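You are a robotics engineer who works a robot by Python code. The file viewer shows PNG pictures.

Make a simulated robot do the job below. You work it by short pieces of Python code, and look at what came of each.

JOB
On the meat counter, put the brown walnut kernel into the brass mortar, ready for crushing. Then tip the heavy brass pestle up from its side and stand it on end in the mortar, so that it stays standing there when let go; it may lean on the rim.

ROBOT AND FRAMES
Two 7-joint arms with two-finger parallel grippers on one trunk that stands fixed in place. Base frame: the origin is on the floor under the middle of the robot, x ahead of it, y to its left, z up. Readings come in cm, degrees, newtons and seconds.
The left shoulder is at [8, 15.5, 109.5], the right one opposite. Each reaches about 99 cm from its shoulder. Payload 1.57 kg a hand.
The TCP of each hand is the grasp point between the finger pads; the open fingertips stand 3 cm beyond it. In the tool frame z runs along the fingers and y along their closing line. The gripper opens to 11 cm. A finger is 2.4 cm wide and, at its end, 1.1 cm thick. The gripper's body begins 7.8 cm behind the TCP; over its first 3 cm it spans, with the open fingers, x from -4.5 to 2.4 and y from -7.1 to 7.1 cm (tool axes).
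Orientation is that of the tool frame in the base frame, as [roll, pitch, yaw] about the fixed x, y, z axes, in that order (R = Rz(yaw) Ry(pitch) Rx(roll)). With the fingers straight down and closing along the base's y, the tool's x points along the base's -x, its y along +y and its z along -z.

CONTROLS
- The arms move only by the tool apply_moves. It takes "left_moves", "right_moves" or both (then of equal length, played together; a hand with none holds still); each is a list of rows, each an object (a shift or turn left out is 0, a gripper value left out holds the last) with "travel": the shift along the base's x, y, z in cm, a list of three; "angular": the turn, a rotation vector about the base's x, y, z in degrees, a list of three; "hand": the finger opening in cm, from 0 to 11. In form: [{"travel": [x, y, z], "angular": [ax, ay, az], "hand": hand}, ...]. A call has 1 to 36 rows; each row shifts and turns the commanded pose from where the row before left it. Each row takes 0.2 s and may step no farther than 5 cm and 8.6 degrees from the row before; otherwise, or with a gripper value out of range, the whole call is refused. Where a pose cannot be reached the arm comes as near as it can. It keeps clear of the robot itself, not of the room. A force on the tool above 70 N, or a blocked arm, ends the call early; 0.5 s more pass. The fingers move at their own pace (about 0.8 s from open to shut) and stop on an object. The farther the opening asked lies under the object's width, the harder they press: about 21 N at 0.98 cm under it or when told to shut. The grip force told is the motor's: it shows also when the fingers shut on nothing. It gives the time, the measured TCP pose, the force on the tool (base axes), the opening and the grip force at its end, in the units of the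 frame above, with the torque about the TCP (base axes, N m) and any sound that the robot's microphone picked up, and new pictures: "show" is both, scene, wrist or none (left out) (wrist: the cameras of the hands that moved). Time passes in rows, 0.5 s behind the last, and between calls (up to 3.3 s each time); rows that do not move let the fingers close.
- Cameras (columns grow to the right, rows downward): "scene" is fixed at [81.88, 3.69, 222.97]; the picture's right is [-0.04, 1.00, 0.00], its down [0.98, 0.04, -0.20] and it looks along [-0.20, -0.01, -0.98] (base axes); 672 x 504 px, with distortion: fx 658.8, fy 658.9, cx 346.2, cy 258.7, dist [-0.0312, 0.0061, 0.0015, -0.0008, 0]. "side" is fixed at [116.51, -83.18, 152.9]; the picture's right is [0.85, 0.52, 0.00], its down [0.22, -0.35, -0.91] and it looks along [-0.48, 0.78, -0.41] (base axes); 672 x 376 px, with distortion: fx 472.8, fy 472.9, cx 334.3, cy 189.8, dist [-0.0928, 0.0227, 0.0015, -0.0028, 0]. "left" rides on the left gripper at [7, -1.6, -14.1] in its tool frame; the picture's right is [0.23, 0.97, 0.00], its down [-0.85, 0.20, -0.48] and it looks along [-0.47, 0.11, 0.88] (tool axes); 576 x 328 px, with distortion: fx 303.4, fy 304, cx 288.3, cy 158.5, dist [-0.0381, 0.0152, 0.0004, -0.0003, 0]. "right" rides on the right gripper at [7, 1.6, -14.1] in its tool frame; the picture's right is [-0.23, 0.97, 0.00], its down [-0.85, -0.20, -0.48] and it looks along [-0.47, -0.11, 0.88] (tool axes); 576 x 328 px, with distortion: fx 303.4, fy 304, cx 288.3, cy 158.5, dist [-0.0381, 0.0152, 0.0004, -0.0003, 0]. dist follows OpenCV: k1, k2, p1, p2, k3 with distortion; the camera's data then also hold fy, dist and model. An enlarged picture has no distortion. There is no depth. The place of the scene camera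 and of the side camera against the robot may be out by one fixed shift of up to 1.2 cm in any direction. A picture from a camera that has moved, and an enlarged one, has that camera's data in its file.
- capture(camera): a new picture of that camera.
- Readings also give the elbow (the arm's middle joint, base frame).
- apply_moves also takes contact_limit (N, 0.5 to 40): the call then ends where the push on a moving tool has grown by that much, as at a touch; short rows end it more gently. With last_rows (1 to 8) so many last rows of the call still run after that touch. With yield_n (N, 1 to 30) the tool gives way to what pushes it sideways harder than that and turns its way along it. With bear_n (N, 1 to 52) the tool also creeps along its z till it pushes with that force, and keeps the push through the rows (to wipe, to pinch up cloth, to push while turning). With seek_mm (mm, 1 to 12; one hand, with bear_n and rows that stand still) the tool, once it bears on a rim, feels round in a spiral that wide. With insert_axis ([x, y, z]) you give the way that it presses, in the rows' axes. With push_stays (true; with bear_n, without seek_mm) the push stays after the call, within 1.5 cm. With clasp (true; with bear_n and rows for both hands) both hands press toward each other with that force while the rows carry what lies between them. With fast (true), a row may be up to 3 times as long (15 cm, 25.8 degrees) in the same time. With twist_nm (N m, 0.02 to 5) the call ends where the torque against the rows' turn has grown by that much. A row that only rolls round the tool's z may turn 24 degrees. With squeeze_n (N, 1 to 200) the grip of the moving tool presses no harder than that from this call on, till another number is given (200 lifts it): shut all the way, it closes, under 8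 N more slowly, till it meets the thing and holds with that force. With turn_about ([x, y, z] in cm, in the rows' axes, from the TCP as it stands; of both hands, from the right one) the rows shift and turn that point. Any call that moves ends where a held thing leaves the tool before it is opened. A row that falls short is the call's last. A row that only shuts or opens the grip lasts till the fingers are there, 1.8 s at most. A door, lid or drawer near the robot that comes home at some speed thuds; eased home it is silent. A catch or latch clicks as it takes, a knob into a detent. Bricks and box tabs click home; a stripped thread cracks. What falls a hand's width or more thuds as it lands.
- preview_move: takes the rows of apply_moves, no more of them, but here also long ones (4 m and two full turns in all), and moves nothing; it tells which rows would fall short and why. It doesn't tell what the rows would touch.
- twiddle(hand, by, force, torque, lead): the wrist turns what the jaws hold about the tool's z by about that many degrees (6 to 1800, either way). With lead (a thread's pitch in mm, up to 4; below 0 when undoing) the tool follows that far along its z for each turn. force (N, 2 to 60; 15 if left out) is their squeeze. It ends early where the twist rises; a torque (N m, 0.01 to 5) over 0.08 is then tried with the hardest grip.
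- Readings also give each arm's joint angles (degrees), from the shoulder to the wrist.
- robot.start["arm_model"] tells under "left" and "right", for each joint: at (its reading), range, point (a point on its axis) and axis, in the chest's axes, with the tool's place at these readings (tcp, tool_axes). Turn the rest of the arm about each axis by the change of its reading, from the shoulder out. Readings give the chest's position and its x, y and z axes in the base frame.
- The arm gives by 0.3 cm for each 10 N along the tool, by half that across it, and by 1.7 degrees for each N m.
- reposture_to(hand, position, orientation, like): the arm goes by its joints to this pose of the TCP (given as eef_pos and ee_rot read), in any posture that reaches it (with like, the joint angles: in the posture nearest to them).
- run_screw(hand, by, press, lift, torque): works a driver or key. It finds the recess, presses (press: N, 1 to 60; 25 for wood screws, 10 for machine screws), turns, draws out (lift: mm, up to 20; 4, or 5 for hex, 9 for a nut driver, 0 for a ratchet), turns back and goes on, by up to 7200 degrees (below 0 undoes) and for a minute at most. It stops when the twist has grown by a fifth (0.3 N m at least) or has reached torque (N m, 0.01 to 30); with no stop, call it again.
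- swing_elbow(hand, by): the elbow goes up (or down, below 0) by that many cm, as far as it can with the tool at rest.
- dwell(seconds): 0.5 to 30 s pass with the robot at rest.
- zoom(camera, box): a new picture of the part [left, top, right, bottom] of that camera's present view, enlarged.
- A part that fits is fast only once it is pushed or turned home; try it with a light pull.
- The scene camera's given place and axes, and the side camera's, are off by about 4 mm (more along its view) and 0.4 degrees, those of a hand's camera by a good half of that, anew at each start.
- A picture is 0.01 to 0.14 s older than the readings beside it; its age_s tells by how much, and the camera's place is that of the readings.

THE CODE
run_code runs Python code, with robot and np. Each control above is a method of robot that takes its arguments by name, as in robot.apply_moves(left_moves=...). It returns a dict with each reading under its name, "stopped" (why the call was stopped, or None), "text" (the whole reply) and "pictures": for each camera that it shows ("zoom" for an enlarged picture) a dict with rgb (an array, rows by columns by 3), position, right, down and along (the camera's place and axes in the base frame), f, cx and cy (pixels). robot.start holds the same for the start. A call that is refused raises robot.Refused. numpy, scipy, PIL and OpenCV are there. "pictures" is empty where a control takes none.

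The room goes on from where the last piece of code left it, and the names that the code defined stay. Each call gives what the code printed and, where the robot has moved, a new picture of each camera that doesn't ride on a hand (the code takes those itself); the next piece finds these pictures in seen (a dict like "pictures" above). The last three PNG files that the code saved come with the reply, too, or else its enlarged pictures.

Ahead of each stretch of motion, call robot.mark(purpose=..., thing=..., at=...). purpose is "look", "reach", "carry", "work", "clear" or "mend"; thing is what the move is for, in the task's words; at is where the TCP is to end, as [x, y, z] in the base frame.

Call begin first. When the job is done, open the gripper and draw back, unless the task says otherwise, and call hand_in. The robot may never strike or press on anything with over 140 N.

Request:
begin()

```text
The code runs in /workdir/runs/start0.
clock: 0.0
left_eef_pos: [42.79, 28.52, 120.02]
left_ee_rot: [-180.0, -0.2, 180.0]
left_ft_force: [-0.7, -0.1, -0.1]
left_torque: [0.02, -0.02, 0.03]
left_grip_width: 11.0
left_finger_force: 0.1
left_joint angles: [9.3, -5.2, -2.2, 106.4, -9.4, 77.0, -9.6]
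left_elbow: [8.13, 22.05, 148.23]
right_eef_pos: [47.99, -18.17, 128.07]
right_ee_rot: [-180.0, 0.0, 179.9]
right_ft_force: [-0.8, 0.1, -0.3]
right_torque: [-0.02, -0.01, 0.0]
right_grip_width: 11.0
right_finger_force: 0.0
right_joint angles: [-5.9, 1.8, 0.2, 88.2, -9.1, 90.9, 6.0]
right_elbow: [13.25, -21.03, 147.94]
chest position: [8.32, 0.01, 109.35]
chest axes: [[1.0, 0.0002, -0.0023], [-0.0002, 1.0, -0.0002], [0.0023, 0.0002, 1.0]]
at 0 s; pictures: scene, side
```

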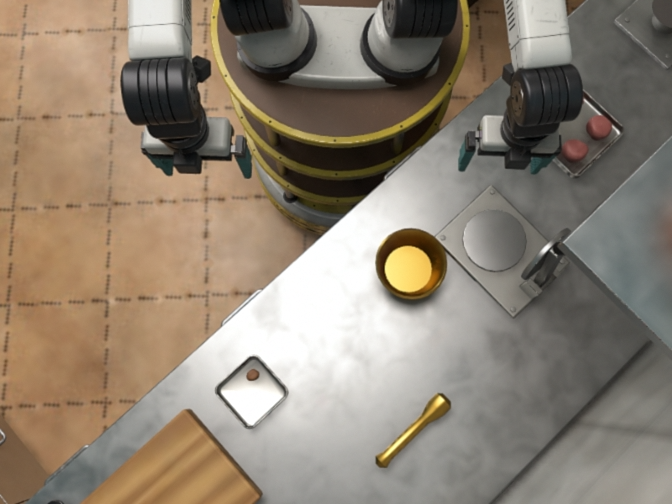

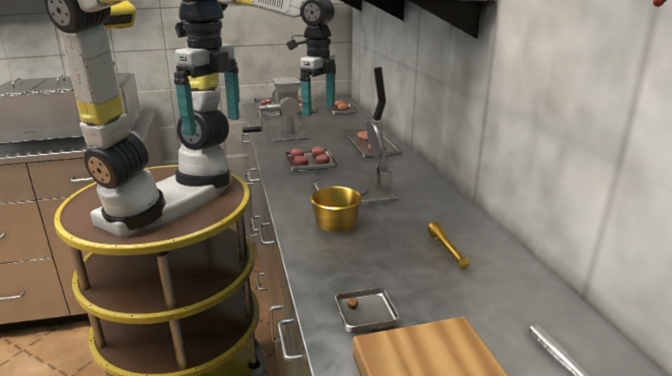

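```python
import json
print(robot.start.keys())
print(robot.start['text'])
print(robot.start['arm_model'])
for k,v in robot.start['pictures'].items():
    print(k,{a:(b if a!='rgb' else b.shape) for a,b in v.items()})
z1=robot.zoom(camera='scene',box=[355,210,467,322])
z2=robot.zoom(camera='scene',box=[360,378,472,490])
z3=robot.zoom(camera='scene',box=[196,335,308,447])
print(z1['text'])
print({a:(b if a!='rgb' else b.shape) for a,b in z1['pictures']['zoom'].items()})
```

```text
dict_keys(['stopped', 'text', 'clock', 'left_eef_pos', 'left_ee_rot', 'left_ft_force', 'left_torque', 'left_grip_width', 'left_finger_force', 'left_joint angles', 'left_elbow', 'right_eef_pos', 'right_ee_rot', 'right_ft_force', 'right_torque', 'right_grip_width', 'right_finger_force', 'right_joint angles', 'right_elbow', 'chest position', 'chest axes', 'pictures', 'arm_model'])
clock: 0.0
left_eef_pos: [42.79, 28.52, 120.02]
left_ee_rot: [-180.0, -0.2, 180.0]
left_ft_force: [-0.7, -0.1, -0.1]
left_torque: [0.02, -0.02, 0.03]
left_grip_width: 11.0
left_finger_force: 0.1
left_joint angles: [9.3, -5.2, -2.2, 106.4, -9.4, 77.0, -9.6]
left_elbow: [8.13, 22.05, 148.23]
right_eef_pos: [47.99, -18.17, 128.07]
right_ee_rot: [-180.0, 0.0, 179.9]
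right_ft_force: [-0.8, 0.1, -0.3]
right_torque: [-0.02, -0.01, 0.0]
right_grip_width: 11.0
right_finger_force: 0.0
right_joint angles: [-5.9, 1.8, 0.2, 88.2, -9.1, 90.9, 6.0]
right_elbow: [13.25, -21.03, 147.94]
chest position: [8.32, 0.01, 109.35]
chest axes: [[1.0, 0.0002, -0.0023], [-0.0002, 1.0, -0.0002], [0.0023, 0.0002, 1.0]]
{'left': {'at': [9.34, -5.22, -2.21, 106.41, -9.41, 77.05, -9.57], 'range': [[-129.0, 129.0], [-84.0, 118.0], [-147.0, 147.0], [2.0, 147.0], [-164.0, 164.0], [-115.0, 115.0], [-172.0, 172.0]], 'point': [[-0.21, 13.09, -14.78], [-0.25, 15.48, 0.03], [-1.33, 17.18, 11.63], [-0.1, 21.94, 38.91], [11.33, 24.51, 40.16], [34.08, 28.35, 34.94], [34.1, 28.35, 27.94]], 'axis': [[-0.0022, 0.1591, 0.9872], [-0.162, 0.9742, -0.1574], [0.0919, -0.1439, -0.9853], [-0.1998, 0.9667, -0.1598], [-0.9617, -0.1623, 0.2206], [-0.1665, 0.986, -0.0004], [-0.0036, -0.0002, 1.0]], 'slides': [False, False, False, False, False, False, False], 'tcp': [34.16, 28.35, 10.64], 'tool_axes': [[-1.0, -0.0002, -0.0036], [-0.0002, 1.0, 0.0001], [0.0036, 0.0002, -1.0]]}, 'right': {'at': [-5.91, 1.81, 0.19, 88.22, -9.13, 90.86, 6.01], 'range': [[-129.0, 129.0], [-84.0, 118.0], [-147.0, 147.0], [2.0, 147.0], [-164.0, 164.0], [-115.0, 115.0], [-172.0, 172.0]], 'point': [[-0.21, -13.13, -14.78], [-0.25, -15.52, 0.03], [0.1, -17.35, 11.64], [4.73, -21.22, 38.7], [15.79, -20.67, 42.71], [39.3, -18.19, 43.15], [39.33, -18.18, 36.15]], 'axis': [[0.0022, 0.1595, -0.9872], [-0.1033, 0.982, 0.1584], [0.0292, -0.1562, 0.9873], [-0.1065, 0.9816, 0.1584], [0.9943, 0.1049, 0.0186], [-0.1049, 0.9945, -0.0002], [0.0035, 0.0002, -1.0]], 'slides': [False, False, False, False, False, False, False], 'tcp': [39.39, -18.18, 18.85], 'tool_axes': [[-1.0, -0.0002, -0.0035], [-0.0002, 1.0, 0.0002], [0.0035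, 0.0002, -1.0]]}}
scene {'position': array([ 81.88,   3.69, 222.97]), 'right': array([-0.0438,  0.999 ,  0.    ]), 'down': array([ 0.978 ,  0.0429, -0.204 ]), 'along': array([-0.2038, -0.0089, -0.979 ]), 'f': 658.8, 'cx': 346.2, 'cy': 258.7, 'fy': 658.9, 'dist': array([-0.0312,  0.0061,  0.0015, -0.0008,  0.    ]), 'model': 'radial', 'age_s': 0.046, 'rgb': (504, 672, 3)}
right {'position': array([ 40.94, -16.44, 142.16]), 'right': array([ 0.2267,  0.9739, -0.0016]), 'down': array([ 0.8559, -0.1984,  0.4777]), 'along': array([ 0.4649, -0.1096, -0.8785]), 'f': 303.4, 'cx': 288.3, 'cy': 158.5, 'fy': 304.0, 'dist': array([-0.0381,  0.0152,  0.0004, -0.0003,  0.    ]), 'model': 'radial', 'age_s': 0.053, 'rgb': (328, 576, 3)}
left {'position': array([ 35.61,  26.66, 134.03]), 'right': array([-2.280e-01,  9.737e-01,  9.000e-04]), 'down': array([0.8556, 0.1999, 0.4774]), 'along': array([ 0.4646,  0.1096, -0.8786]), 'f': 303.4, 'cx': 288.3, 'cy': 158.5, 'fy': 304.0, 'dist': array([-0.0381,  0.0152,  0.0004, -0.0003,  0.    ]), 'model': 'radial', 'age_s': 0.026, 'rgb': (328, 576, 3)}
side {'position': array([116.51, -83.18, 152.9 ]), 'right': array([0.8526, 0.5226, 0.    ]), 'down': array([ 0.2168, -0.3538, -0.9099]), 'along': array([-0.4755,  0.7758, -0.4149]), 'f': 472.8, 'cx': 334.3, 'cy': 189.8, 'fy': 472.9, 'dist': array([-0.0928,  0.0227,  0.0015, -0.0028,  0.    ]), 'model': 'radial', 'age_s': 0.04, 'rgb': (376, 672, 3)}
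4.51 times; it has an f, cx and cy of its own
{'position': array([ 81.88,   3.69, 222.97]), 'right': array([-0.0438,  0.999 ,  0.    ]), 'down': array([ 0.978 ,  0.0429, -0.204 ]), 'along': array([-0.2038, -0.0089, -0.979 ]), 'f': 2969.4, 'cx': 43.4, 'cy': 220.1, 'age_s': 0.046, 'rgb': (506, 672, 3)}
at 0 s; pictures: 002_zoom.png, 003_zoom.png, 004_zoom.png
```

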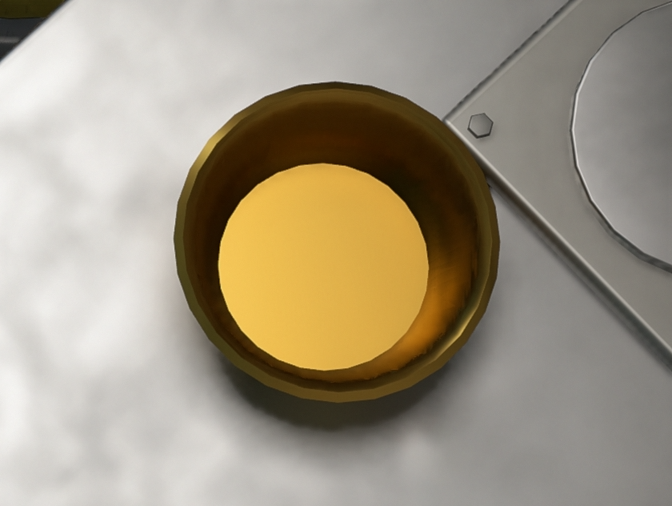

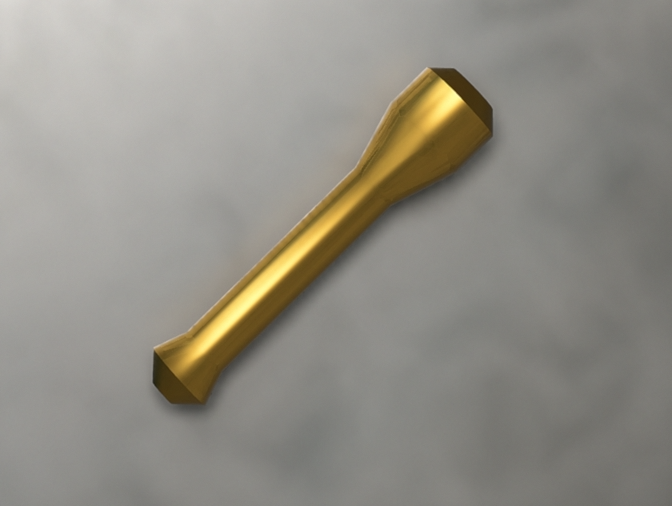

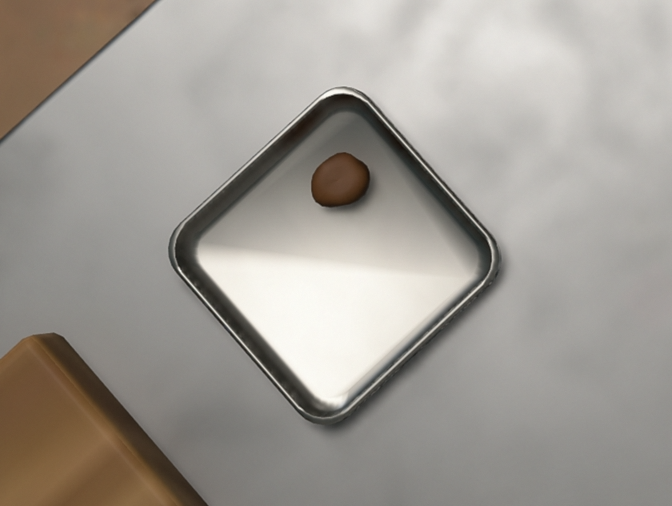

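```python
s1=robot.zoom(camera='side',box=[280,175,392,238])
s2=robot.zoom(camera='side',box=[392,213,504,276])
s3=robot.zoom(camera='side',box=[308,278,420,341])
```

```text
at 0 s; pictures: 005_zoom.png, 006_zoom.png, 007_zoom.png
```

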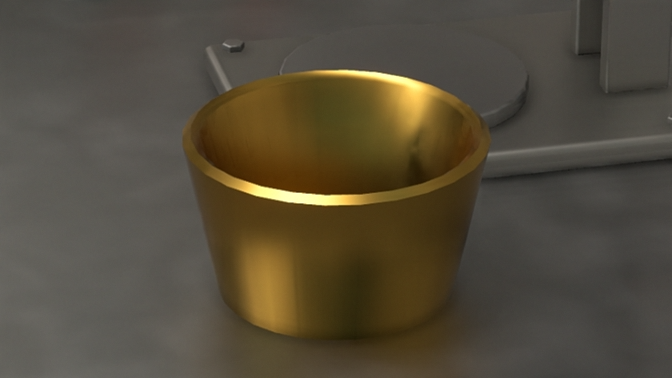

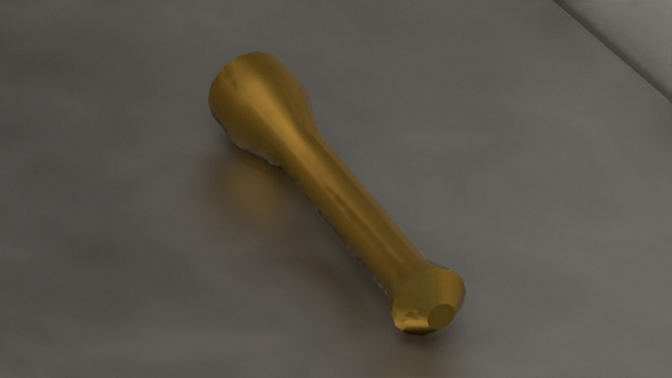

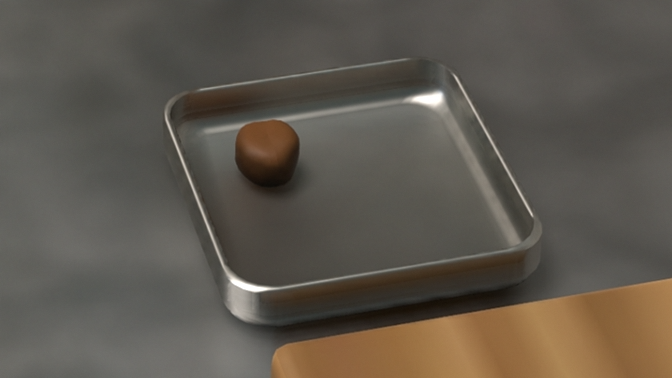

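```python
from PIL import Image
Image.fromarray(robot.start['pictures']['left']['rgb']).resize((1152,656)).save('l0.png')
Image.fromarray(robot.start['pictures']['right']['rgb']).resize((1152,656)).save('r0.png')
Image.fromarray(robot.start['pictures']['side']['rgb']).resize((1344,752)).save('s0.png')
```

```text
at 0 s; pictures: l0.png, r0.png, s0.png
```

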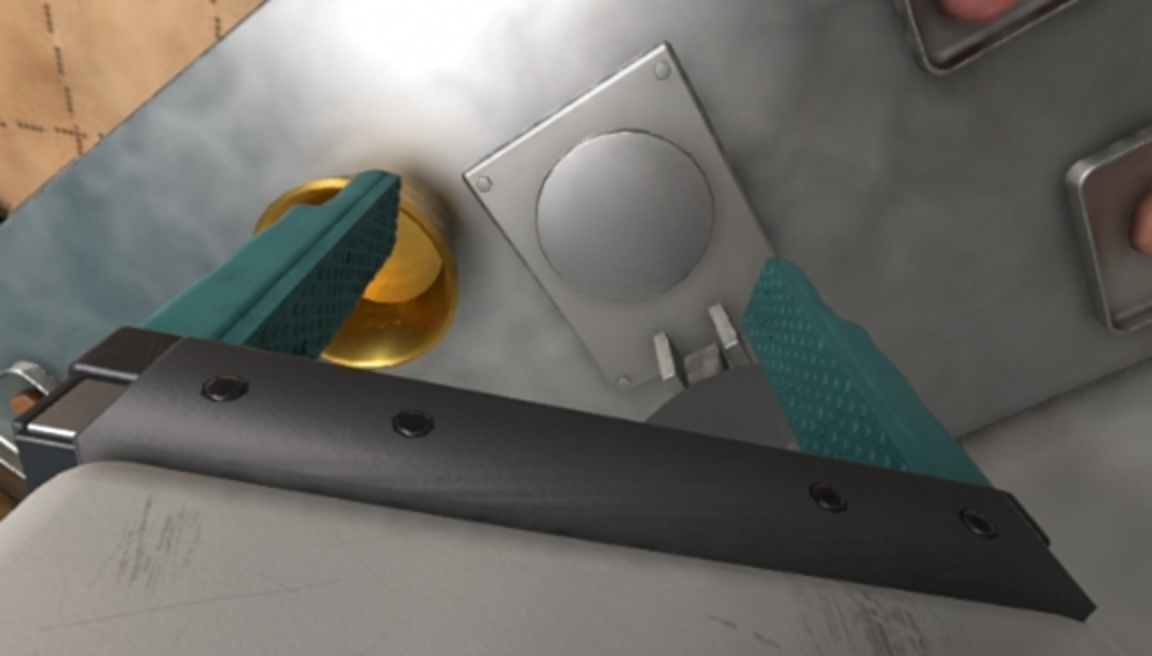

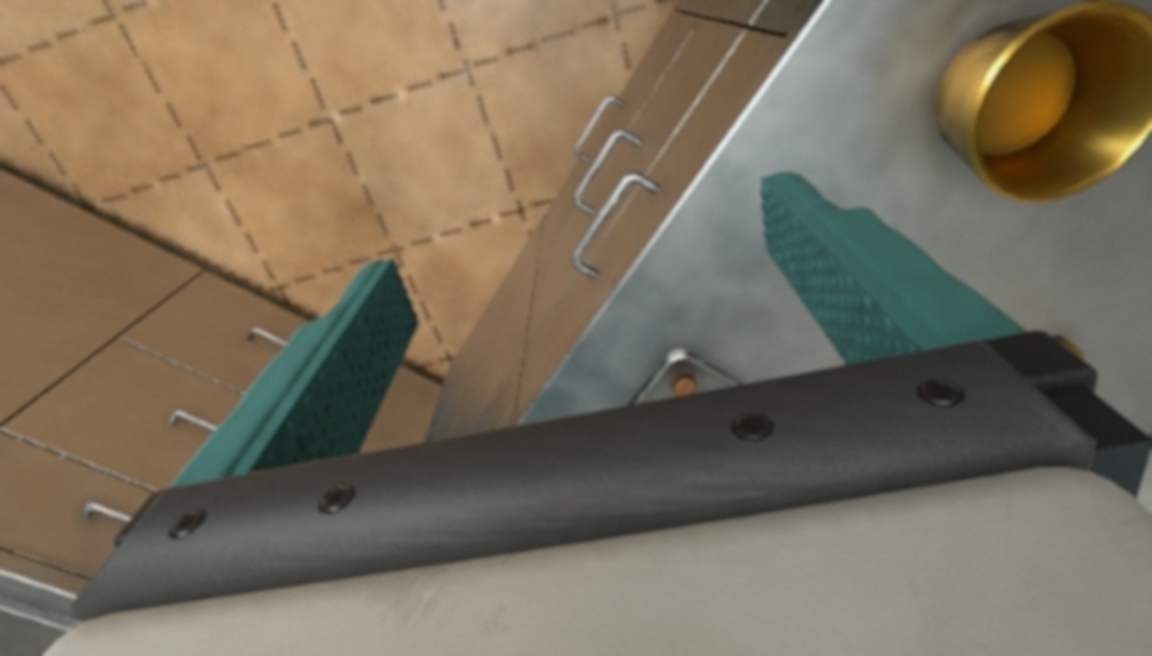

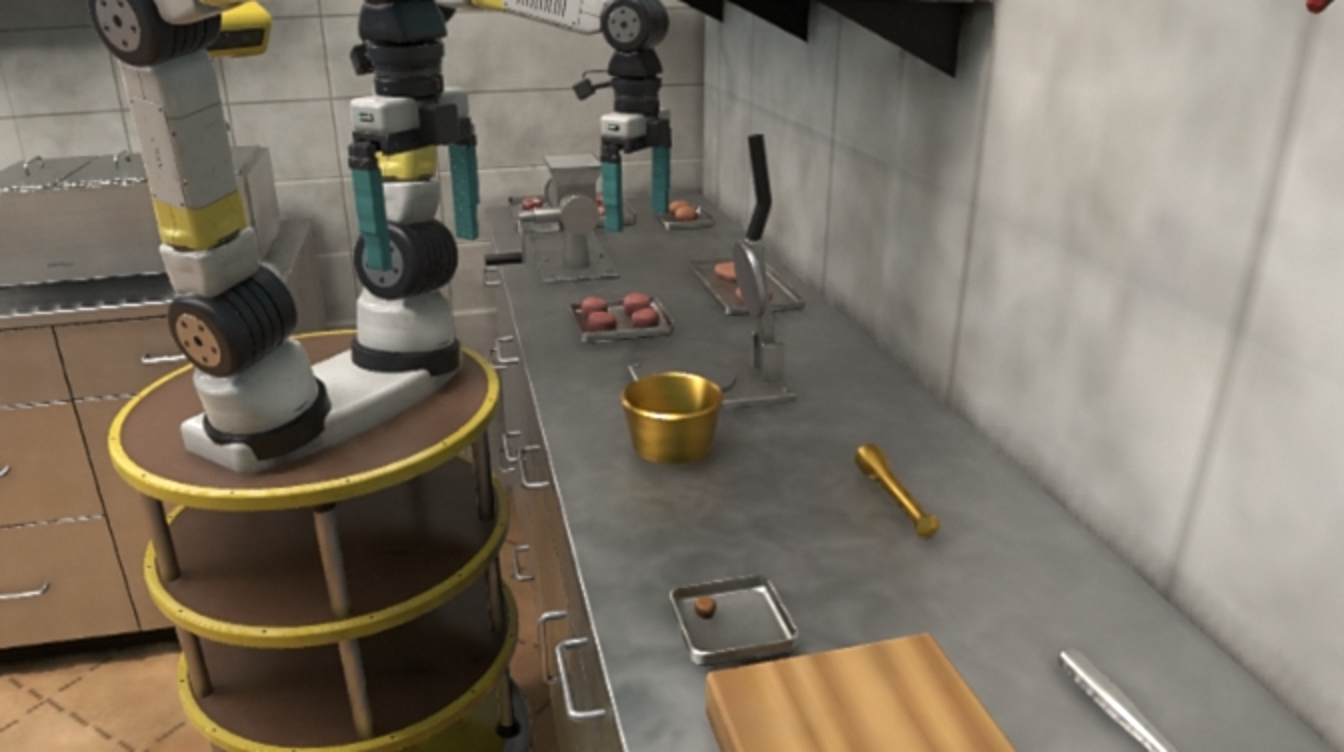

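```python
import cv2
from scipy.spatial.transform import Rotation as Rot
from scipy.optimize import least_squares
np.set_printoptions(precision=2,suppress=True,linewidth=160)
def Z(r): return r['pictures']['zoom']
def ray(p,u,v):
    fy=p.get('fy',p['f'])
    if 'dist' in p:
        K=np.array([[p['f'],0,p['cx']],[0,fy,p['cy']],[0,0,1]])
        x,y=cv2.undistortPoints(np.array([[[u,v]]],float),K,np.array(p['dist'],float))[0,0]
    else: x,y=(u-p['cx'])/p['f'],(v-p['cy'])/fy
    d=x*np.array(p['right'])+y*np.array(p['down'])+np.array(p['along'])
    return np.array(p['position'],float),d/np.linalg.norm(d)
def proj(p,X):
    X=np.atleast_2d(X)-p['position']
    x=X@p['right'];y=X@p['down'];z=X@p['along']
    x=x/z;y=y/z
    if 'dist' in p:
        k1,k2,p1,p2,k3=p['dist'];r2=x*x+y*y;c=1+k1*r2+k2*r2**2+k3*r2**3
        x,y=x*c+2*p1*x*y+p2*(r2+2*x*x),y*c+p1*(r2+2*y*y)+2*p2*x*y
    return np.stack([x*p['f']+p['cx'],y*p.get('fy',p['f'])+p['cy']],1)
def tri(*obs):
    A=np.zeros((3,3));b=np.zeros(3);rs=[ray(*o) for o in obs]
    for o,d in rs:
        M=np.eye(3)-np.outer(d,d);A+=M;b+=M@o
    X=np.linalg.solve(A,b)
    return X,np.array([np.linalg.norm(np.cross(X-o,d)) for o,d in rs])
def onz(p,u,v,z):
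    o,d=ray(p,u,v);return o+d*(z-o[2])/d[2]
P0=robot.start['pictures']
print('kernel',tri((Z(z3),340,180),(Z(s3),267,152)))
print('kernel',tri((Z(z3),340,180),(Z(s3),267,152),(P0['right'],342,192)))
print('mortar rim',tri((Z(z1),337,242),(Z(s1),336,136)))
print('pestle knob end',tri((Z(z2),162,393),(Z(s2),441,316)))
print('pestle knob',tri((Z(z2),179,376),(Z(s2),429,299)))
print('pestle head',tri((Z(z2),461,102),(Z(s2),252,95)))
print('bolt',tri((Z(z1),481,125),(Z(s1),233,44),(P0['left'],242,92)))
print('bolt',tri((Z(z1),481,125),(Z(s1),233,44)))
print('tray corners',tri((Z(z3),343,89),(Z(s3),172,98)),tri((Z(z3),497,260),(Z(s3),441,63)),tri((Z(z3),325,421),(Z(s3),538,243)),tri((Z(z3),170,250),(Z(s3),238,286)))
```

```text
kernel (array([ 78.8 , -14.75,  91.69]), array([0.16, 0.16]))
kernel (array([ 78.49, -14.3 ,  91.05]), array([0.63, 0.27, 0.55]))
mortar rim (array([56.47, 15.28, 98.  ]), array([0.22, 0.22]))
pestle knob end (array([94.77, 10.27, 92.02]), array([0.17, 0.17]))
pestle knob (array([94.04, 10.97, 92.17]), array([0.18, 0.18]))
pestle head (array([82.21, 22.82, 92.23]), array([0.27, 0.27]))
bolt (array([48.25, 22.3 , 96.86]), array([2.37, 1.76, 1.44]))
bolt (array([49.64, 20.45, 98.77]), array([1.55, 1.55]))
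tray corners (array([ 74.93, -14.78,  92.49]), array([0.18, 0.18])) (array([81.96, -7.64, 92.22]), array([0.21, 0.21])) (array([ 89.  , -14.61,  92.05]), array([0.17, 0.17])) (array([ 81.95, -21.85,  92.37]), array([0.03, 0.03]))
at 0 s; pictures: none, as the robot has not moved
```

```python
z4=robot.zoom(camera='scene',box=[420,180,610,322])
s4=robot.zoom(camera='side',box=[290,55,570,212])
l1=robot.zoom(camera='left',box=[110,10,460,210])
```

```text
at 0 s; pictures: 008_zoom.png, 009_zoom.png, 010_zoom.png
```

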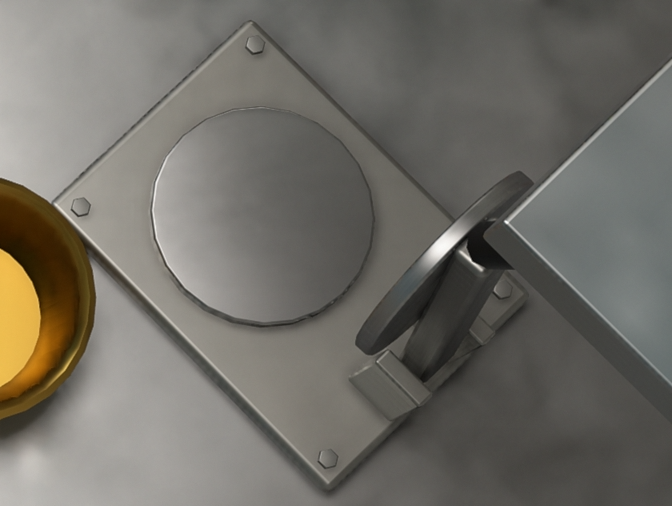

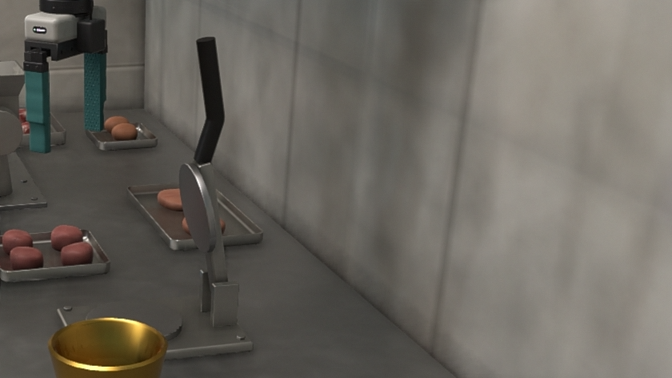

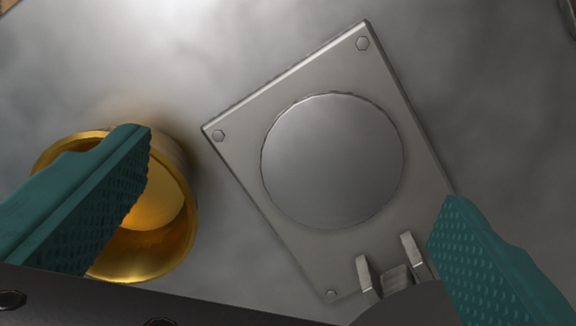

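```python
r1=robot.zoom(camera='right',box=[294,160,390,215])
r2=robot.zoom(camera='right',box=[384,0,576,110])
s5=robot.zoom(camera='side',box=[300,0,672,208])
```

```text
at 0 s; pictures: 011_zoom.png, 012_zoom.png, 013_zoom.png
```

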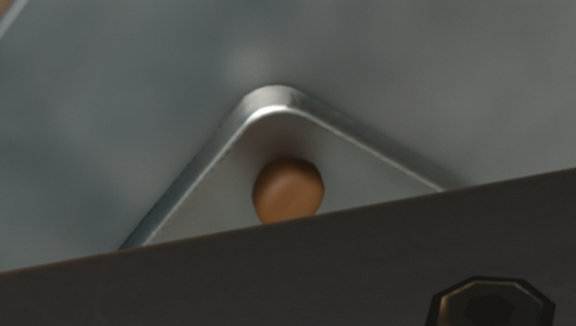

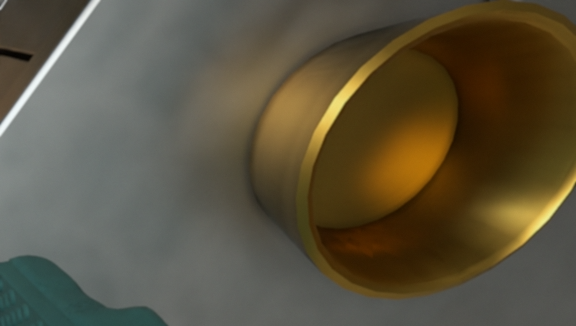

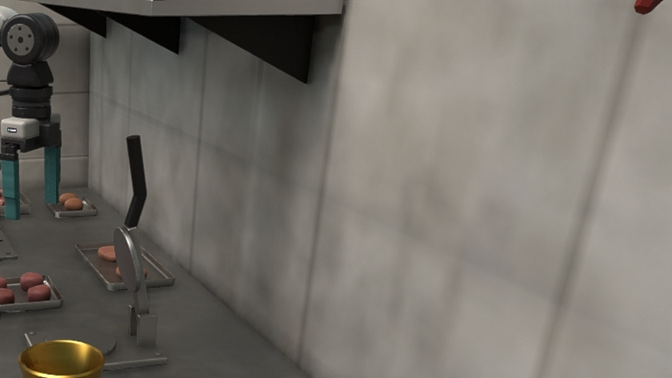

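```python
f1=robot.zoom(camera='side',box=[150,65,290,143])
f2=robot.zoom(camera='scene',box=[135,105,265,202])
f3=robot.zoom(camera='scene',box=[445,105,575,202])
def tool_pts(pos,rpy,pts):
    R=Rot.from_euler('xyz',rpy,degrees=True).as_matrix()
    return np.array(pos)+np.array(pts)@R.T
def tips(w): return [[sx*1.2,sy*(w/2+t),3] for sy in(-1,1) for sx,t in((-1,0),(1,0),(1,1.1),(-1,1.1))]
def overlay(p,pts,name,scale=2,col=(255,0,0)):
    im=cv2.resize(p['rgb'],None,fx=scale,fy=scale,interpolation=cv2.INTER_CUBIC).copy()
    for u,v in proj(p,pts):
        if abs(u)<5000 and abs(v)<5000: cv2.circle(im,(int(round((u+.5)*scale-.5)),int(round((v+.5)*scale-.5))),2,col,-1)
    Image.fromarray(im).save(name)
S=robot.start
TR=tool_pts(S['right_eef_pos'],S['right_ee_rot'],tips(11));TL=tool_pts(S['left_eef_pos'],S['left_ee_rot'],tips(11))
overlay(Z(f1),TR,'a.png');overlay(Z(f2),TR,'b.png');overlay(Z(f3),TL,'c.png')
print('bolt A',tri((Z(z4),80,207),(Z(l1),218,135)))
print('bolt B',tri((Z(z4),255,45),(Z(l1),362,43)),tri((Z(z4),255,45),(Z(s1),233,44)),tri((Z(l1),362,43),(Z(s1),233,44)))
print('bolt C',tri((Z(z4),328,458),(Z(l1),331,296)),tri((Z(z4),328,458),(Z(s4),241,338)),tri((Z(l1),331,296),(Z(s4),241,338)))
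print('kernel',tri((Z(r1),288,192),(Z(s3),267,152)),tri((Z(r1),288,192),(Z(z3),340,180)))
print('shelf',tri((Z(z4),485,234),(Z(s5),153,15)))
```

```text
bolt A (array([49.17, 22.59, 90.65]), array([0.37, 0.37]))
bolt B (array([38.83, 32.85, 91.18]), array([0.4, 0.4])) (array([39.49, 32.35, 92.33]), array([0.36, 0.36])) (array([39.02, 33.29, 91.76]), array([0.22, 0.22]))
bolt C (array([63.39, 36.92, 91.45]), array([0.38, 0.38])) (array([63.77, 36.52, 91.95]), array([0.32, 0.32])) (array([63.6 , 37.42, 91.44]), array([0.14, 0.14]))
kernel (array([ 78.4 , -13.81,  90.82]), array([0.08, 0.08])) (array([ 78.5 , -14.39,  90.84]), array([0.56, 0.56]))
shelf (array([ 63.91,  27.66, 148.38]), array([0.22, 0.22]))
at 0 s; pictures: a.png, b.png, c.png
```

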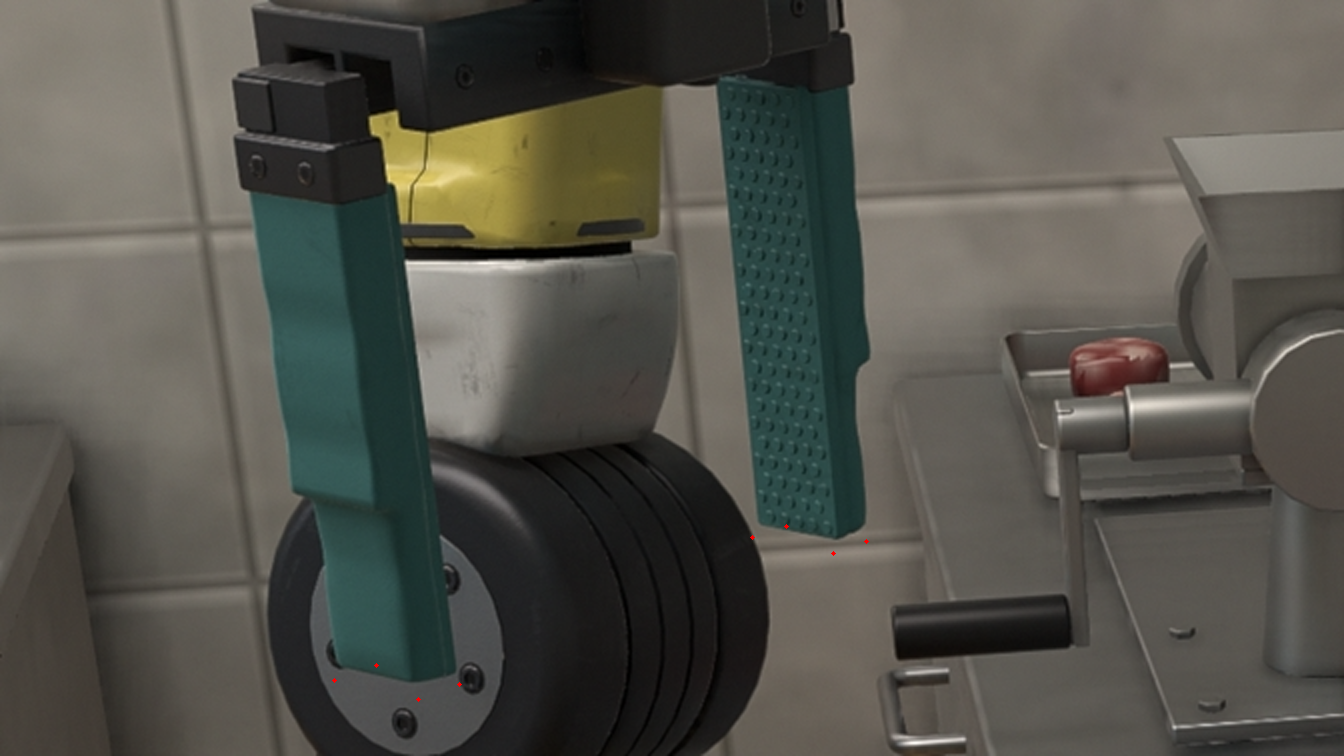

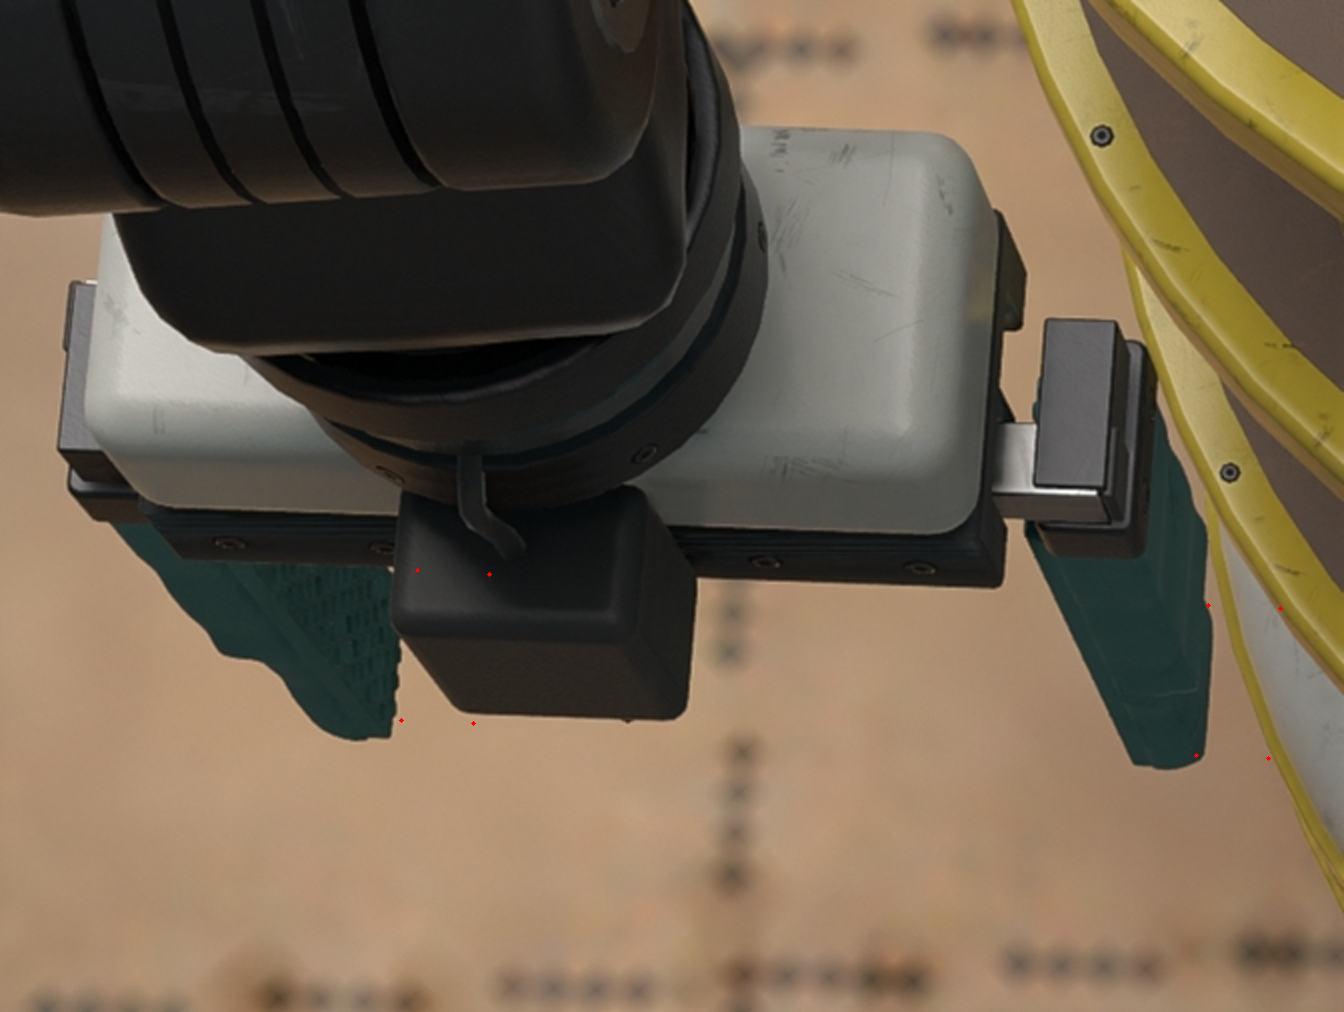

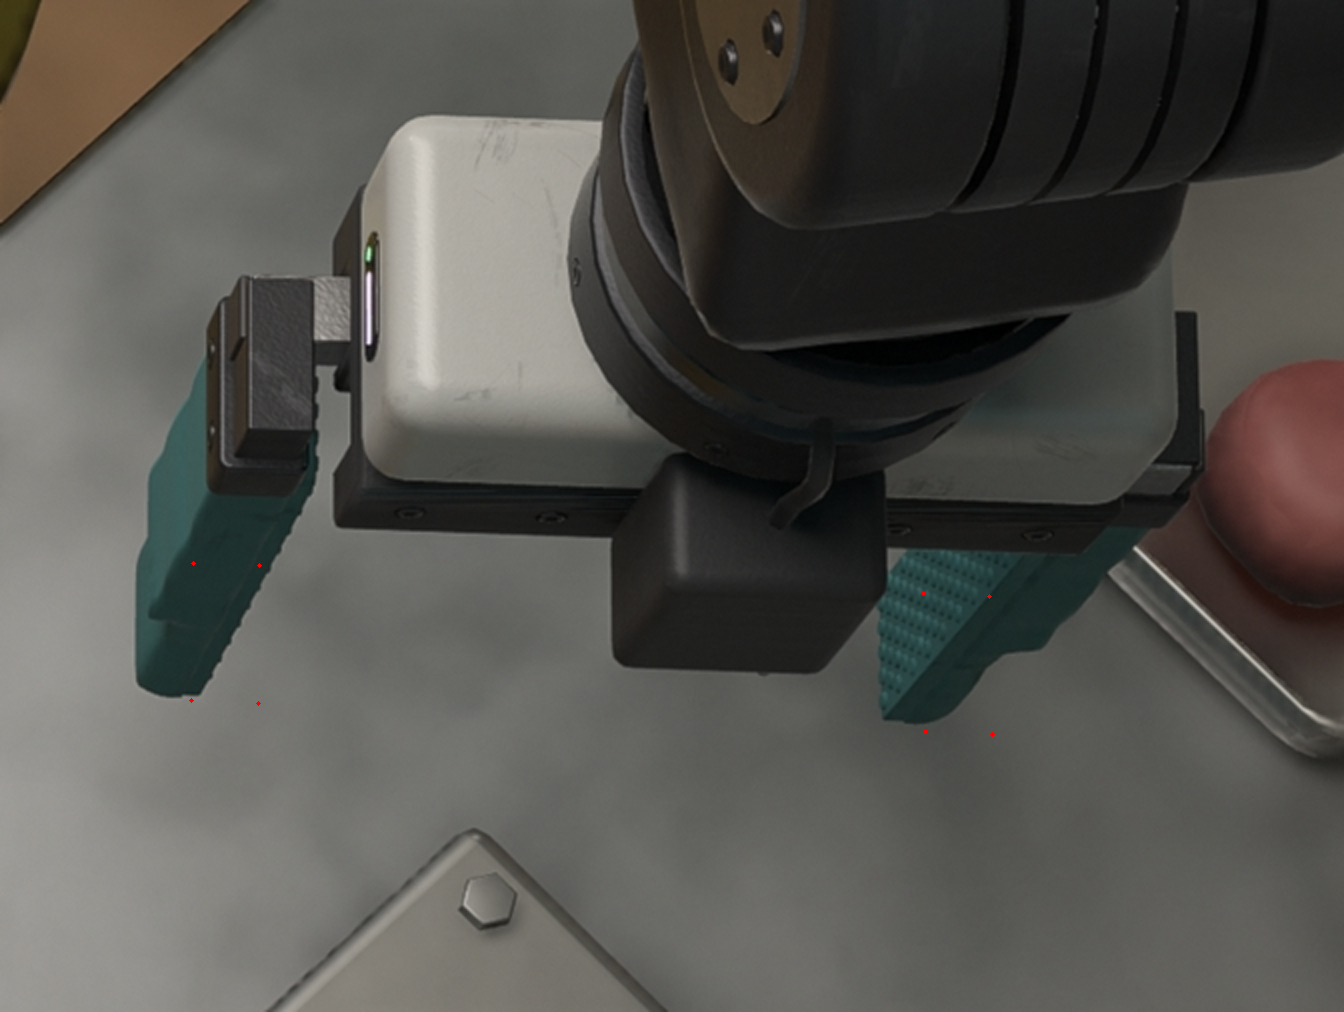

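```python
CAMS=['scene','side','left','right']
corr={c:np.zeros(6) for c in CAMS}
def C(p,cam,cr=None):
    c=(cr or corr)[cam]
    R=np.array([p['right'],p['down'],p['along']]).T
    U,_,Vt=np.linalg.svd(R);R=U@Vt
    q=dict(p);q['position']=np.array(p['position'])+R@c[:3]
    R2=R@Rot.from_rotvec(c[3:],degrees=True).as_matrix()
    q['right'],q['down'],q['along']=R2.T
    return q
h=lambda u,v:((u+.5)/2-.5,(v+.5)/2-.5)
Rt=lambda pts:tool_pts(S['right_eef_pos'],S['right_ee_rot'],pts)
Lt=lambda pts:tool_pts(S['left_eef_pos'],S['left_ee_rot'],pts)
known=[(Rt([-1.2,-5.5,3]),'scene',Z(f2),h(393,737),.12),(Rt([-1.2,5.5,3]),'scene',Z(f2),h(1131,765),.12),
(Lt([-1.2,-5.5,3]),'scene',Z(f3),h(203,694),.12),(Lt([-1.2,5.5,3]),'scene',Z(f3),h(881,719),.12),
(Rt([-1.2,-5.5,3]),'side',Z(f1),h(456,671),.12),(Rt([-1.2,5.5,3]),'side',Z(f1),h(836,539),.12),(Rt([1.2,5.5,3]),'side',Z(f1),h(758,524),.12),
(Lt([-1.2,-5.5,3]),'side',Z(s4),(50.5,150.5),.2),(Lt([-1.2,5.5,3]),'side',Z(s4),(98,131.5),.2)]
free={'A':[('scene',Z(z4),(80,207),.06),('left',Z(l1),(218,135),.06)],
'B':[('scene',Z(z4),(255,45),.06),('left',Z(l1),(362,43),.06),('side',Z(s1),(233,44),.06)],
'C':[('scene',Z(z4),(328,458),.06),('left',Z(l1),(331,296),.08),('side',Z(s4),(241,338),.1)],
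'kernel':[('scene',Z(z3),(340,180),.08),('side',Z(s3),(267,152),.08),('right',Z(r1),(288,192),.08)],
'rim':[('scene',Z(z1),(337,242),.1),('side',Z(s1),(336,135),.15)],
'knobend':[('scene',Z(z2),(162,393),.08),('side',Z(s2),(441,316),.08)],
'knob':[('scene',Z(z2),(179,376),.08),('side',Z(s2),(429,299),.1)],
'head':[('scene',Z(z2),(461,102),.08),('side',Z(s2),(250,93),.3)],
't1':[('scene',Z(z3),(343,89),.15),('side',Z(s3),(172,98),.15),('right',Z(r1),(272,88),.15)],
't2':[('scene',Z(z3),(497,260),.15),('side',Z(s3),(441,63),.15)],
't3':[('scene',Z(z3),(325,421),.15),('side',Z(s3),(538,243),.15)],
't4':[('scene',Z(z3),(170,250),.15),('side',Z(s3),(238,286),.15)],
'shelf':[('scene',Z(z4),(485,234),.2),('side',Z(s5),(153,15),.3)]}
def resid(X,cam,p,uv,s,cr):
    q=C(p,cam,cr);d=np.linalg.norm(X-q['position'])
    return (proj(q,X)[0]-uv)*d/q['f']/s
def BA():
    global corr,PT
    names=list(free)
    x0=np.concatenate([np.zeros(24)]+[tri(*[(o[1],*o[2]) for o in free[n]])[0] for n in names])
    def f(x):
        cr={c:x[6*i:6*i+6] for i,c in enumerate(CAMS)};r=[]
        for c in CAMS: r.append(cr[c]/(np.array([.7,.7,.8,.3,.3,.3]) if c in('scene','side') else np.array([.15,.15,.2,.17,.17,.17])))
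        for k in known:r.append(resid(*k,cr))
        for i,n in enumerate(names):
            for o in free[n]:r.append(resid(x[24+3*i:27+3*i],*o,cr))
        return np.concatenate(r)
    s=least_squares(f,x0);x=s.x
    cov=np.linalg.inv(s.jac.T@s.jac);sd=np.sqrt(np.diag(cov))
    corr={c:x[6*i:6*i+6] for i,c in enumerate(CAMS)}
    PT={n:x[24+3*i:27+3*i] for i,n in enumerate(names)}
    print('cost',s.cost,corr)
    for i,n in enumerate(names):print(n,PT[n],sd[24+3*i:27+3*i])
BA()
def fitcircle(obs,x0):
    def f(x):
        r=[]
        for cam,p,pts in obs:
            q=C(p,cam);t=np.linspace(0,2*np.pi,1441)
            c=proj(q,np.stack([x[0]+x[3]*np.cos(t),x[1]+x[3]*np.sin(t),x[2]+0*t],1))
            for uv in pts:
                r.append(cv2.pointPolygonTest(c.astype(np.float32),tuple(map(float,uv)),True)*np.linalg.norm(x[:3]-q['position'])/q['f'])
        return np.array(r)
    s=least_squares(f,x0,diff_step=1e-3);return s.x,s.fun
print('rim outer',fitcircle([('scene',Z(z1),[(335,82),(174,240),(499,243),(336,402),(222,128),(451,356)]),('side',Z(s1),[(182,140),(490,140),(335,69),(335,206)]),('right',Z(r2),[(297,205),(395,298),(495,1),(326,112),(540,232)])],[56.5,16,97.5,7]))
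print('floor',fitcircle([('scene',Z(z1),[(322,163),(218,266),(428,266),(323,370)]),('right',Z(r2),[(458,110),(330,228),(420,51),(420,191)])],[56.5,16,91,4.8]))
```

```text
cost 14.437887920605835 {'scene': array([ 0.48, -0.23,  0.63, -0.07,  0.21,  0.33]), 'side': array([-0.16,  0.39,  0.59,  0.1 , -0.01,  0.04]), 'left': array([ 0.04,  0.07,  0.21, -0.03, -0.  ,  0.07]), 'right': array([-0.04,  0.09,  0.03, -0.1 , -0.06,  0.03])}
A [49.23 23.08 91.29] [0.11 0.11 0.24]
B [39.06 33.28 91.66] [0.11 0.12 0.2 ]
C [63.48 37.32 91.45] [0.11 0.13 0.2 ]
kernel [ 78.36 -14.04  90.98] [0.13 0.11 0.19]
rim [56.08 16.11 97.4 ] [0.13 0.13 0.23]
knobend [94.44 10.94 91.38] [0.15 0.14 0.23]
knob [93.71 11.64 91.53] [0.15 0.14 0.24]
head [81.86 23.51 91.72] [0.13 0.15 0.41]
t1 [ 74.23 -13.94  91.34] [0.15 0.14 0.22]
t2 [81.52 -6.92 91.47] [0.17 0.16 0.26]
t3 [ 88.55 -13.93  91.28] [0.18 0.17 0.27]
t4 [ 81.45 -21.16  91.55] [0.18 0.16 0.26]
shelf [ 63.6   28.3  147.96] [0.21 0.25 0.28]
rim outer (array([56.12, 16.05, 97.55,  6.97]), array([-0.09,  0.04, -0.05,  0.02,  0.03,  0.05, -0.08,  0.05, -0.06, -0.18,  0.  ,  0.03,  0.11,  0.  , -0.09]))
floor (array([56.11, 16.01, 91.56,  4.69]), array([-0.11,  0.05, -0.09,  0.05,  0.07, -0.04,  0.05, -0.03]))
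at 0 s; pictures: none, as the robot has not moved
```

```python
from scipy.interpolate import PchipInterpolator, CubicSpline
from scipy.spatial.transform import Slerp
last=dict(S)
def upd(r):
    global last
    for k,v in r.items():
        if k!='pictures': last[k]=v
    return r
def pose(hand): return np.array(last[hand+'_eef_pos'],float),Rot.from_euler('xyz',last[hand+'_ee_rot'],degrees=True)
DOWN=Rot.from_matrix(np.diag([-1.,1,-1]))
def ori(yaw,lean=0):  # lean: tool z toward heading yaw
    return Rot.from_euler('z',yaw,degrees=True)*Rot.from_euler('y',-lean,degrees=True)*DOWN
def ease(n,ramp=.3):
    t=(np.arange(n)+.5)/n;v=np.minimum(1,np.minimum(t,1-t)/ramp);v=np.sin(v*np.pi/2)
    return np.concatenate([[0],np.cumsum(v)/v.sum()]).clip(0,1)
def bez(P,s):
    from math import comb
    P=np.array(P,float);n=len(P)-1;t=np.linspace(0,1,400)
    B=sum(comb(n,i)*(t**i*(1-t)**(n-i))[:,None]*P[i] for i in range(n+1))
    L=np.concatenate([[0],np.cumsum(np.linalg.norm(np.diff(B,axis=0),axis=1))])+1e-9*t
    return np.stack([np.interp(s*L[-1],L,B[:,k]) for k in range(3)],1)
def torows(ps,Rs,ws=None):
    rows=[]
    for i in range(1,len(ps)):
        r={'travel':[float(x) for x in ps[i]-ps[i-1]],'angular':[float(x) for x in (Rs[i]*Rs[i-1].inv()).as_rotvec(degrees=True)]}
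        if ws is not None: r['hand']=float(ws[i])
        rows.append(r)
    return rows
def path(p0,R0,ctrl,R1,n,w=None,rs=(0,1)):
    s=ease(n);ps=bez([p0]+list(ctrl),s)
    Rs=Slerp([0,1],Rot.concatenate([R0,R1]))(((s-rs[0])/(rs[1]-rs[0])).clip(0,1))
    ws=None if w is None else w[0]+(w[1]-w[0])*np.clip(np.arange(n+1)/(n*.6),0,1)
    return torows(ps,Rs,ws),ps,Rs
def prev(hand,poses):
    p,R=pose(hand)
    rows=torows([p]+[np.array(a,float) for a,b in poses],[R]+[b for a,b in poses])
    return robot.preview_move(**{hand+'_moves':rows})['text']
print(prev('right',[([78.4,-14,101],ori(-45)),([78.4,-14,93.3],ori(-45)),([76,-10,106],ori(-45)),([56,16,106],ori(-20)),([54,16.5,95],ori(-20))]))
for a in (35,40,45,50):
    R=ori(-45,a);k=np.array([93.7,11.6,91.3]);t=k-R.apply([0,0,2])
    print(a,t,prev('left',[(t+[-4,2,7],R),(t,R),(t+[-11,11,16],R),(np.array([57,15,118])-R.apply([0,0,2]),R),(np.array([57,15,109])-R.apply([0,0,2]),R)]))
q=C(Z(z2),'scene')
pp={n:onz(q,*uv,91.5) for n,uv in dict(he1=(454,69),he2=(492,109),h1=(430,67),h2=(492,136),m1=(391,104),m2=(451,171),n1=(355,168),n2=(389,205),k1=(187,332),k2=(220,369),r1=(153,348),r2=(205,404),e1=(153,383),e2=(172,403)).items()}
he=(pp['he1']+pp['he2'])/2;prof=[]
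for n in ['he','h','m','n','k','r','e']:
    c=(pp[n+'1']+pp[n+'2'])/2;prof.append((np.linalg.norm(c-he),np.linalg.norm(pp[n+'1']-pp[n+'2'])/2));print(n,c,np.array(prof[-1]))
prof=np.array(prof);ss=np.linspace(0,prof[-1,0],2000);rr=np.interp(ss,*prof.T)
print('vol',np.sum(np.pi*rr**2)*ss[1],'com',np.sum(ss*rr**2)/np.sum(rr**2),'heading',np.degrees(np.arctan2(*(c-he)[[1,0]])))
```

```text
every row is in reach
35 [92.89 12.41 92.94] left hand would fall short: row 2 (row 2: the arm is stretched; short by 1.6 cm and 0.0 degrees; another posture of the arm reaches the last pose)
40 [92.79 12.51 92.83] every row is in reach
45 [92.7  12.6  92.71] every row is in reach
50 [92.62 12.68 92.59] every row is in reach
he [81.28 24.06 91.5 ] [0.   1.17]
h [81.83 23.54 91.5 ] [0.75 1.96]
m [83.42 21.82 91.5 ] [3.09 1.89]
n [85.56 19.74 91.5 ] [6.08 1.05]
k [92.62 12.65 91.5 ] [16.09  1.03]
r [93.7  11.63 91.5 ] [17.57  1.58]
e [94.42 10.95 91.5 ] [18.56  0.57]
vol 99.99337035341928 com 7.265474627683566 heading -44.93445288862355
at 0 s; pictures: scene, side
```

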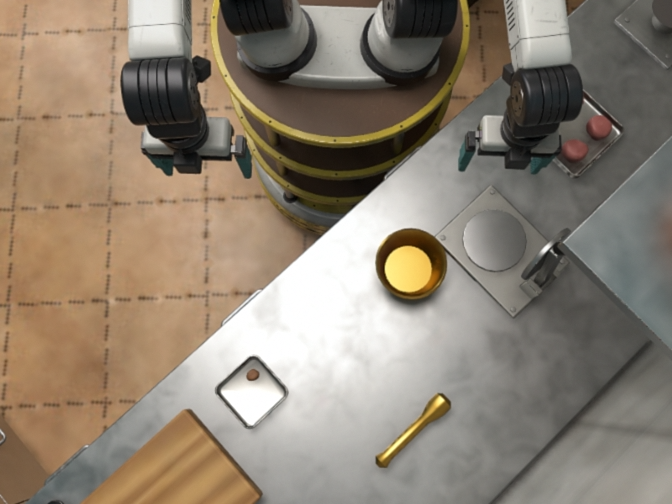

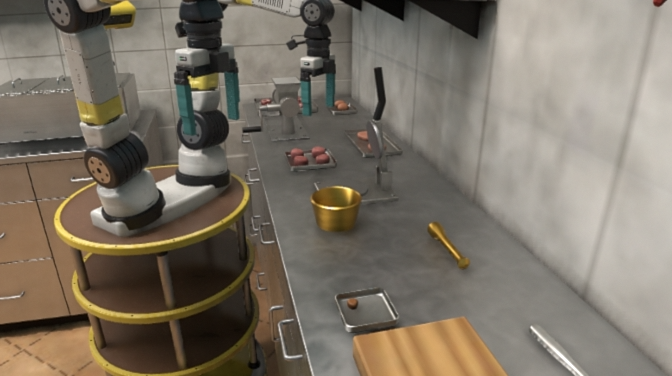

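```python
robot.mark(purpose='reach',thing='walnut kernel',at=[78.5,-13.9,93.3])
p,R=pose('right')
rows,ps,Rs=path(p,R,[[72,-15,121],[78.5,-13.9,110],[78.5,-13.9,99]],ori(-45),15,w=(11,3.4),rs=(0,.9))
print(max(np.linalg.norm(r['travel']) for r in rows))
r=upd(robot.apply_moves(right_moves=rows,show='wrist'));print(r['text'])
w1=r['pictures']['right'];pose_w1=pose('right')
TR=tool_pts(last['right_eef_pos'],last['right_ee_rot'],tips(last['right_grip_width']))
r3=robot.zoom(camera='right',box=[170,70,410,207])
overlay(C(Z(r3),'right'),np.vstack([TR,PT['kernel']]),'a.png')
s6=robot.zoom(camera='side',box=[290,255,430,333])
overlay(C(Z(s6),'side'),np.vstack([TR,PT['kernel']]),'b.png')
overlay(C(w1,'right'),np.vstack([TR,PT['kernel']]),'c.png')
```

```text
3.8877508149106066
clock: 4.2
left_eef_pos: [42.81, 28.56, 120.05]
left_ee_rot: [-180.0, -0.2, 180.0]
left_ft_force: [0.4, 0.4, -0.8]
left_torque: [-0.02, -0.01, -0.01]
left_grip_width: 11.0
left_finger_force: 0.0
left_joint angles: [9.4, -5.4, -2.2, 106.4, -9.4, 77.2, -9.6]
left_elbow: [8.26, 22.08, 148.71]
right_eef_pos: [78.41, -13.84, 99.06]
right_ee_rot: [-179.9, -0.1, 135.2]
right_ft_force: [0.2, 0.0, 0.5]
right_torque: [-0.02, -0.04, 0.0]
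right_grip_width: 3.43
right_finger_force: 0.2
right_joint angles: [-5.5, 58.2, -6.6, 44.5, -3.6, 77.8, 47.4]
right_elbow: [43.14, -15.49, 127.11]
right joints allow a turn about the tool's z of: [140.0, -230.0]
chest position: [8.32, -0.05, 109.46]
chest axes: [[1.0, 0.0, -0.0033], [0.0, 1.0, -0.0003], [0.0033, 0.0003, 1.0]]
at 4 s; pictures: scene, side, a.png, b.png, c.png
```

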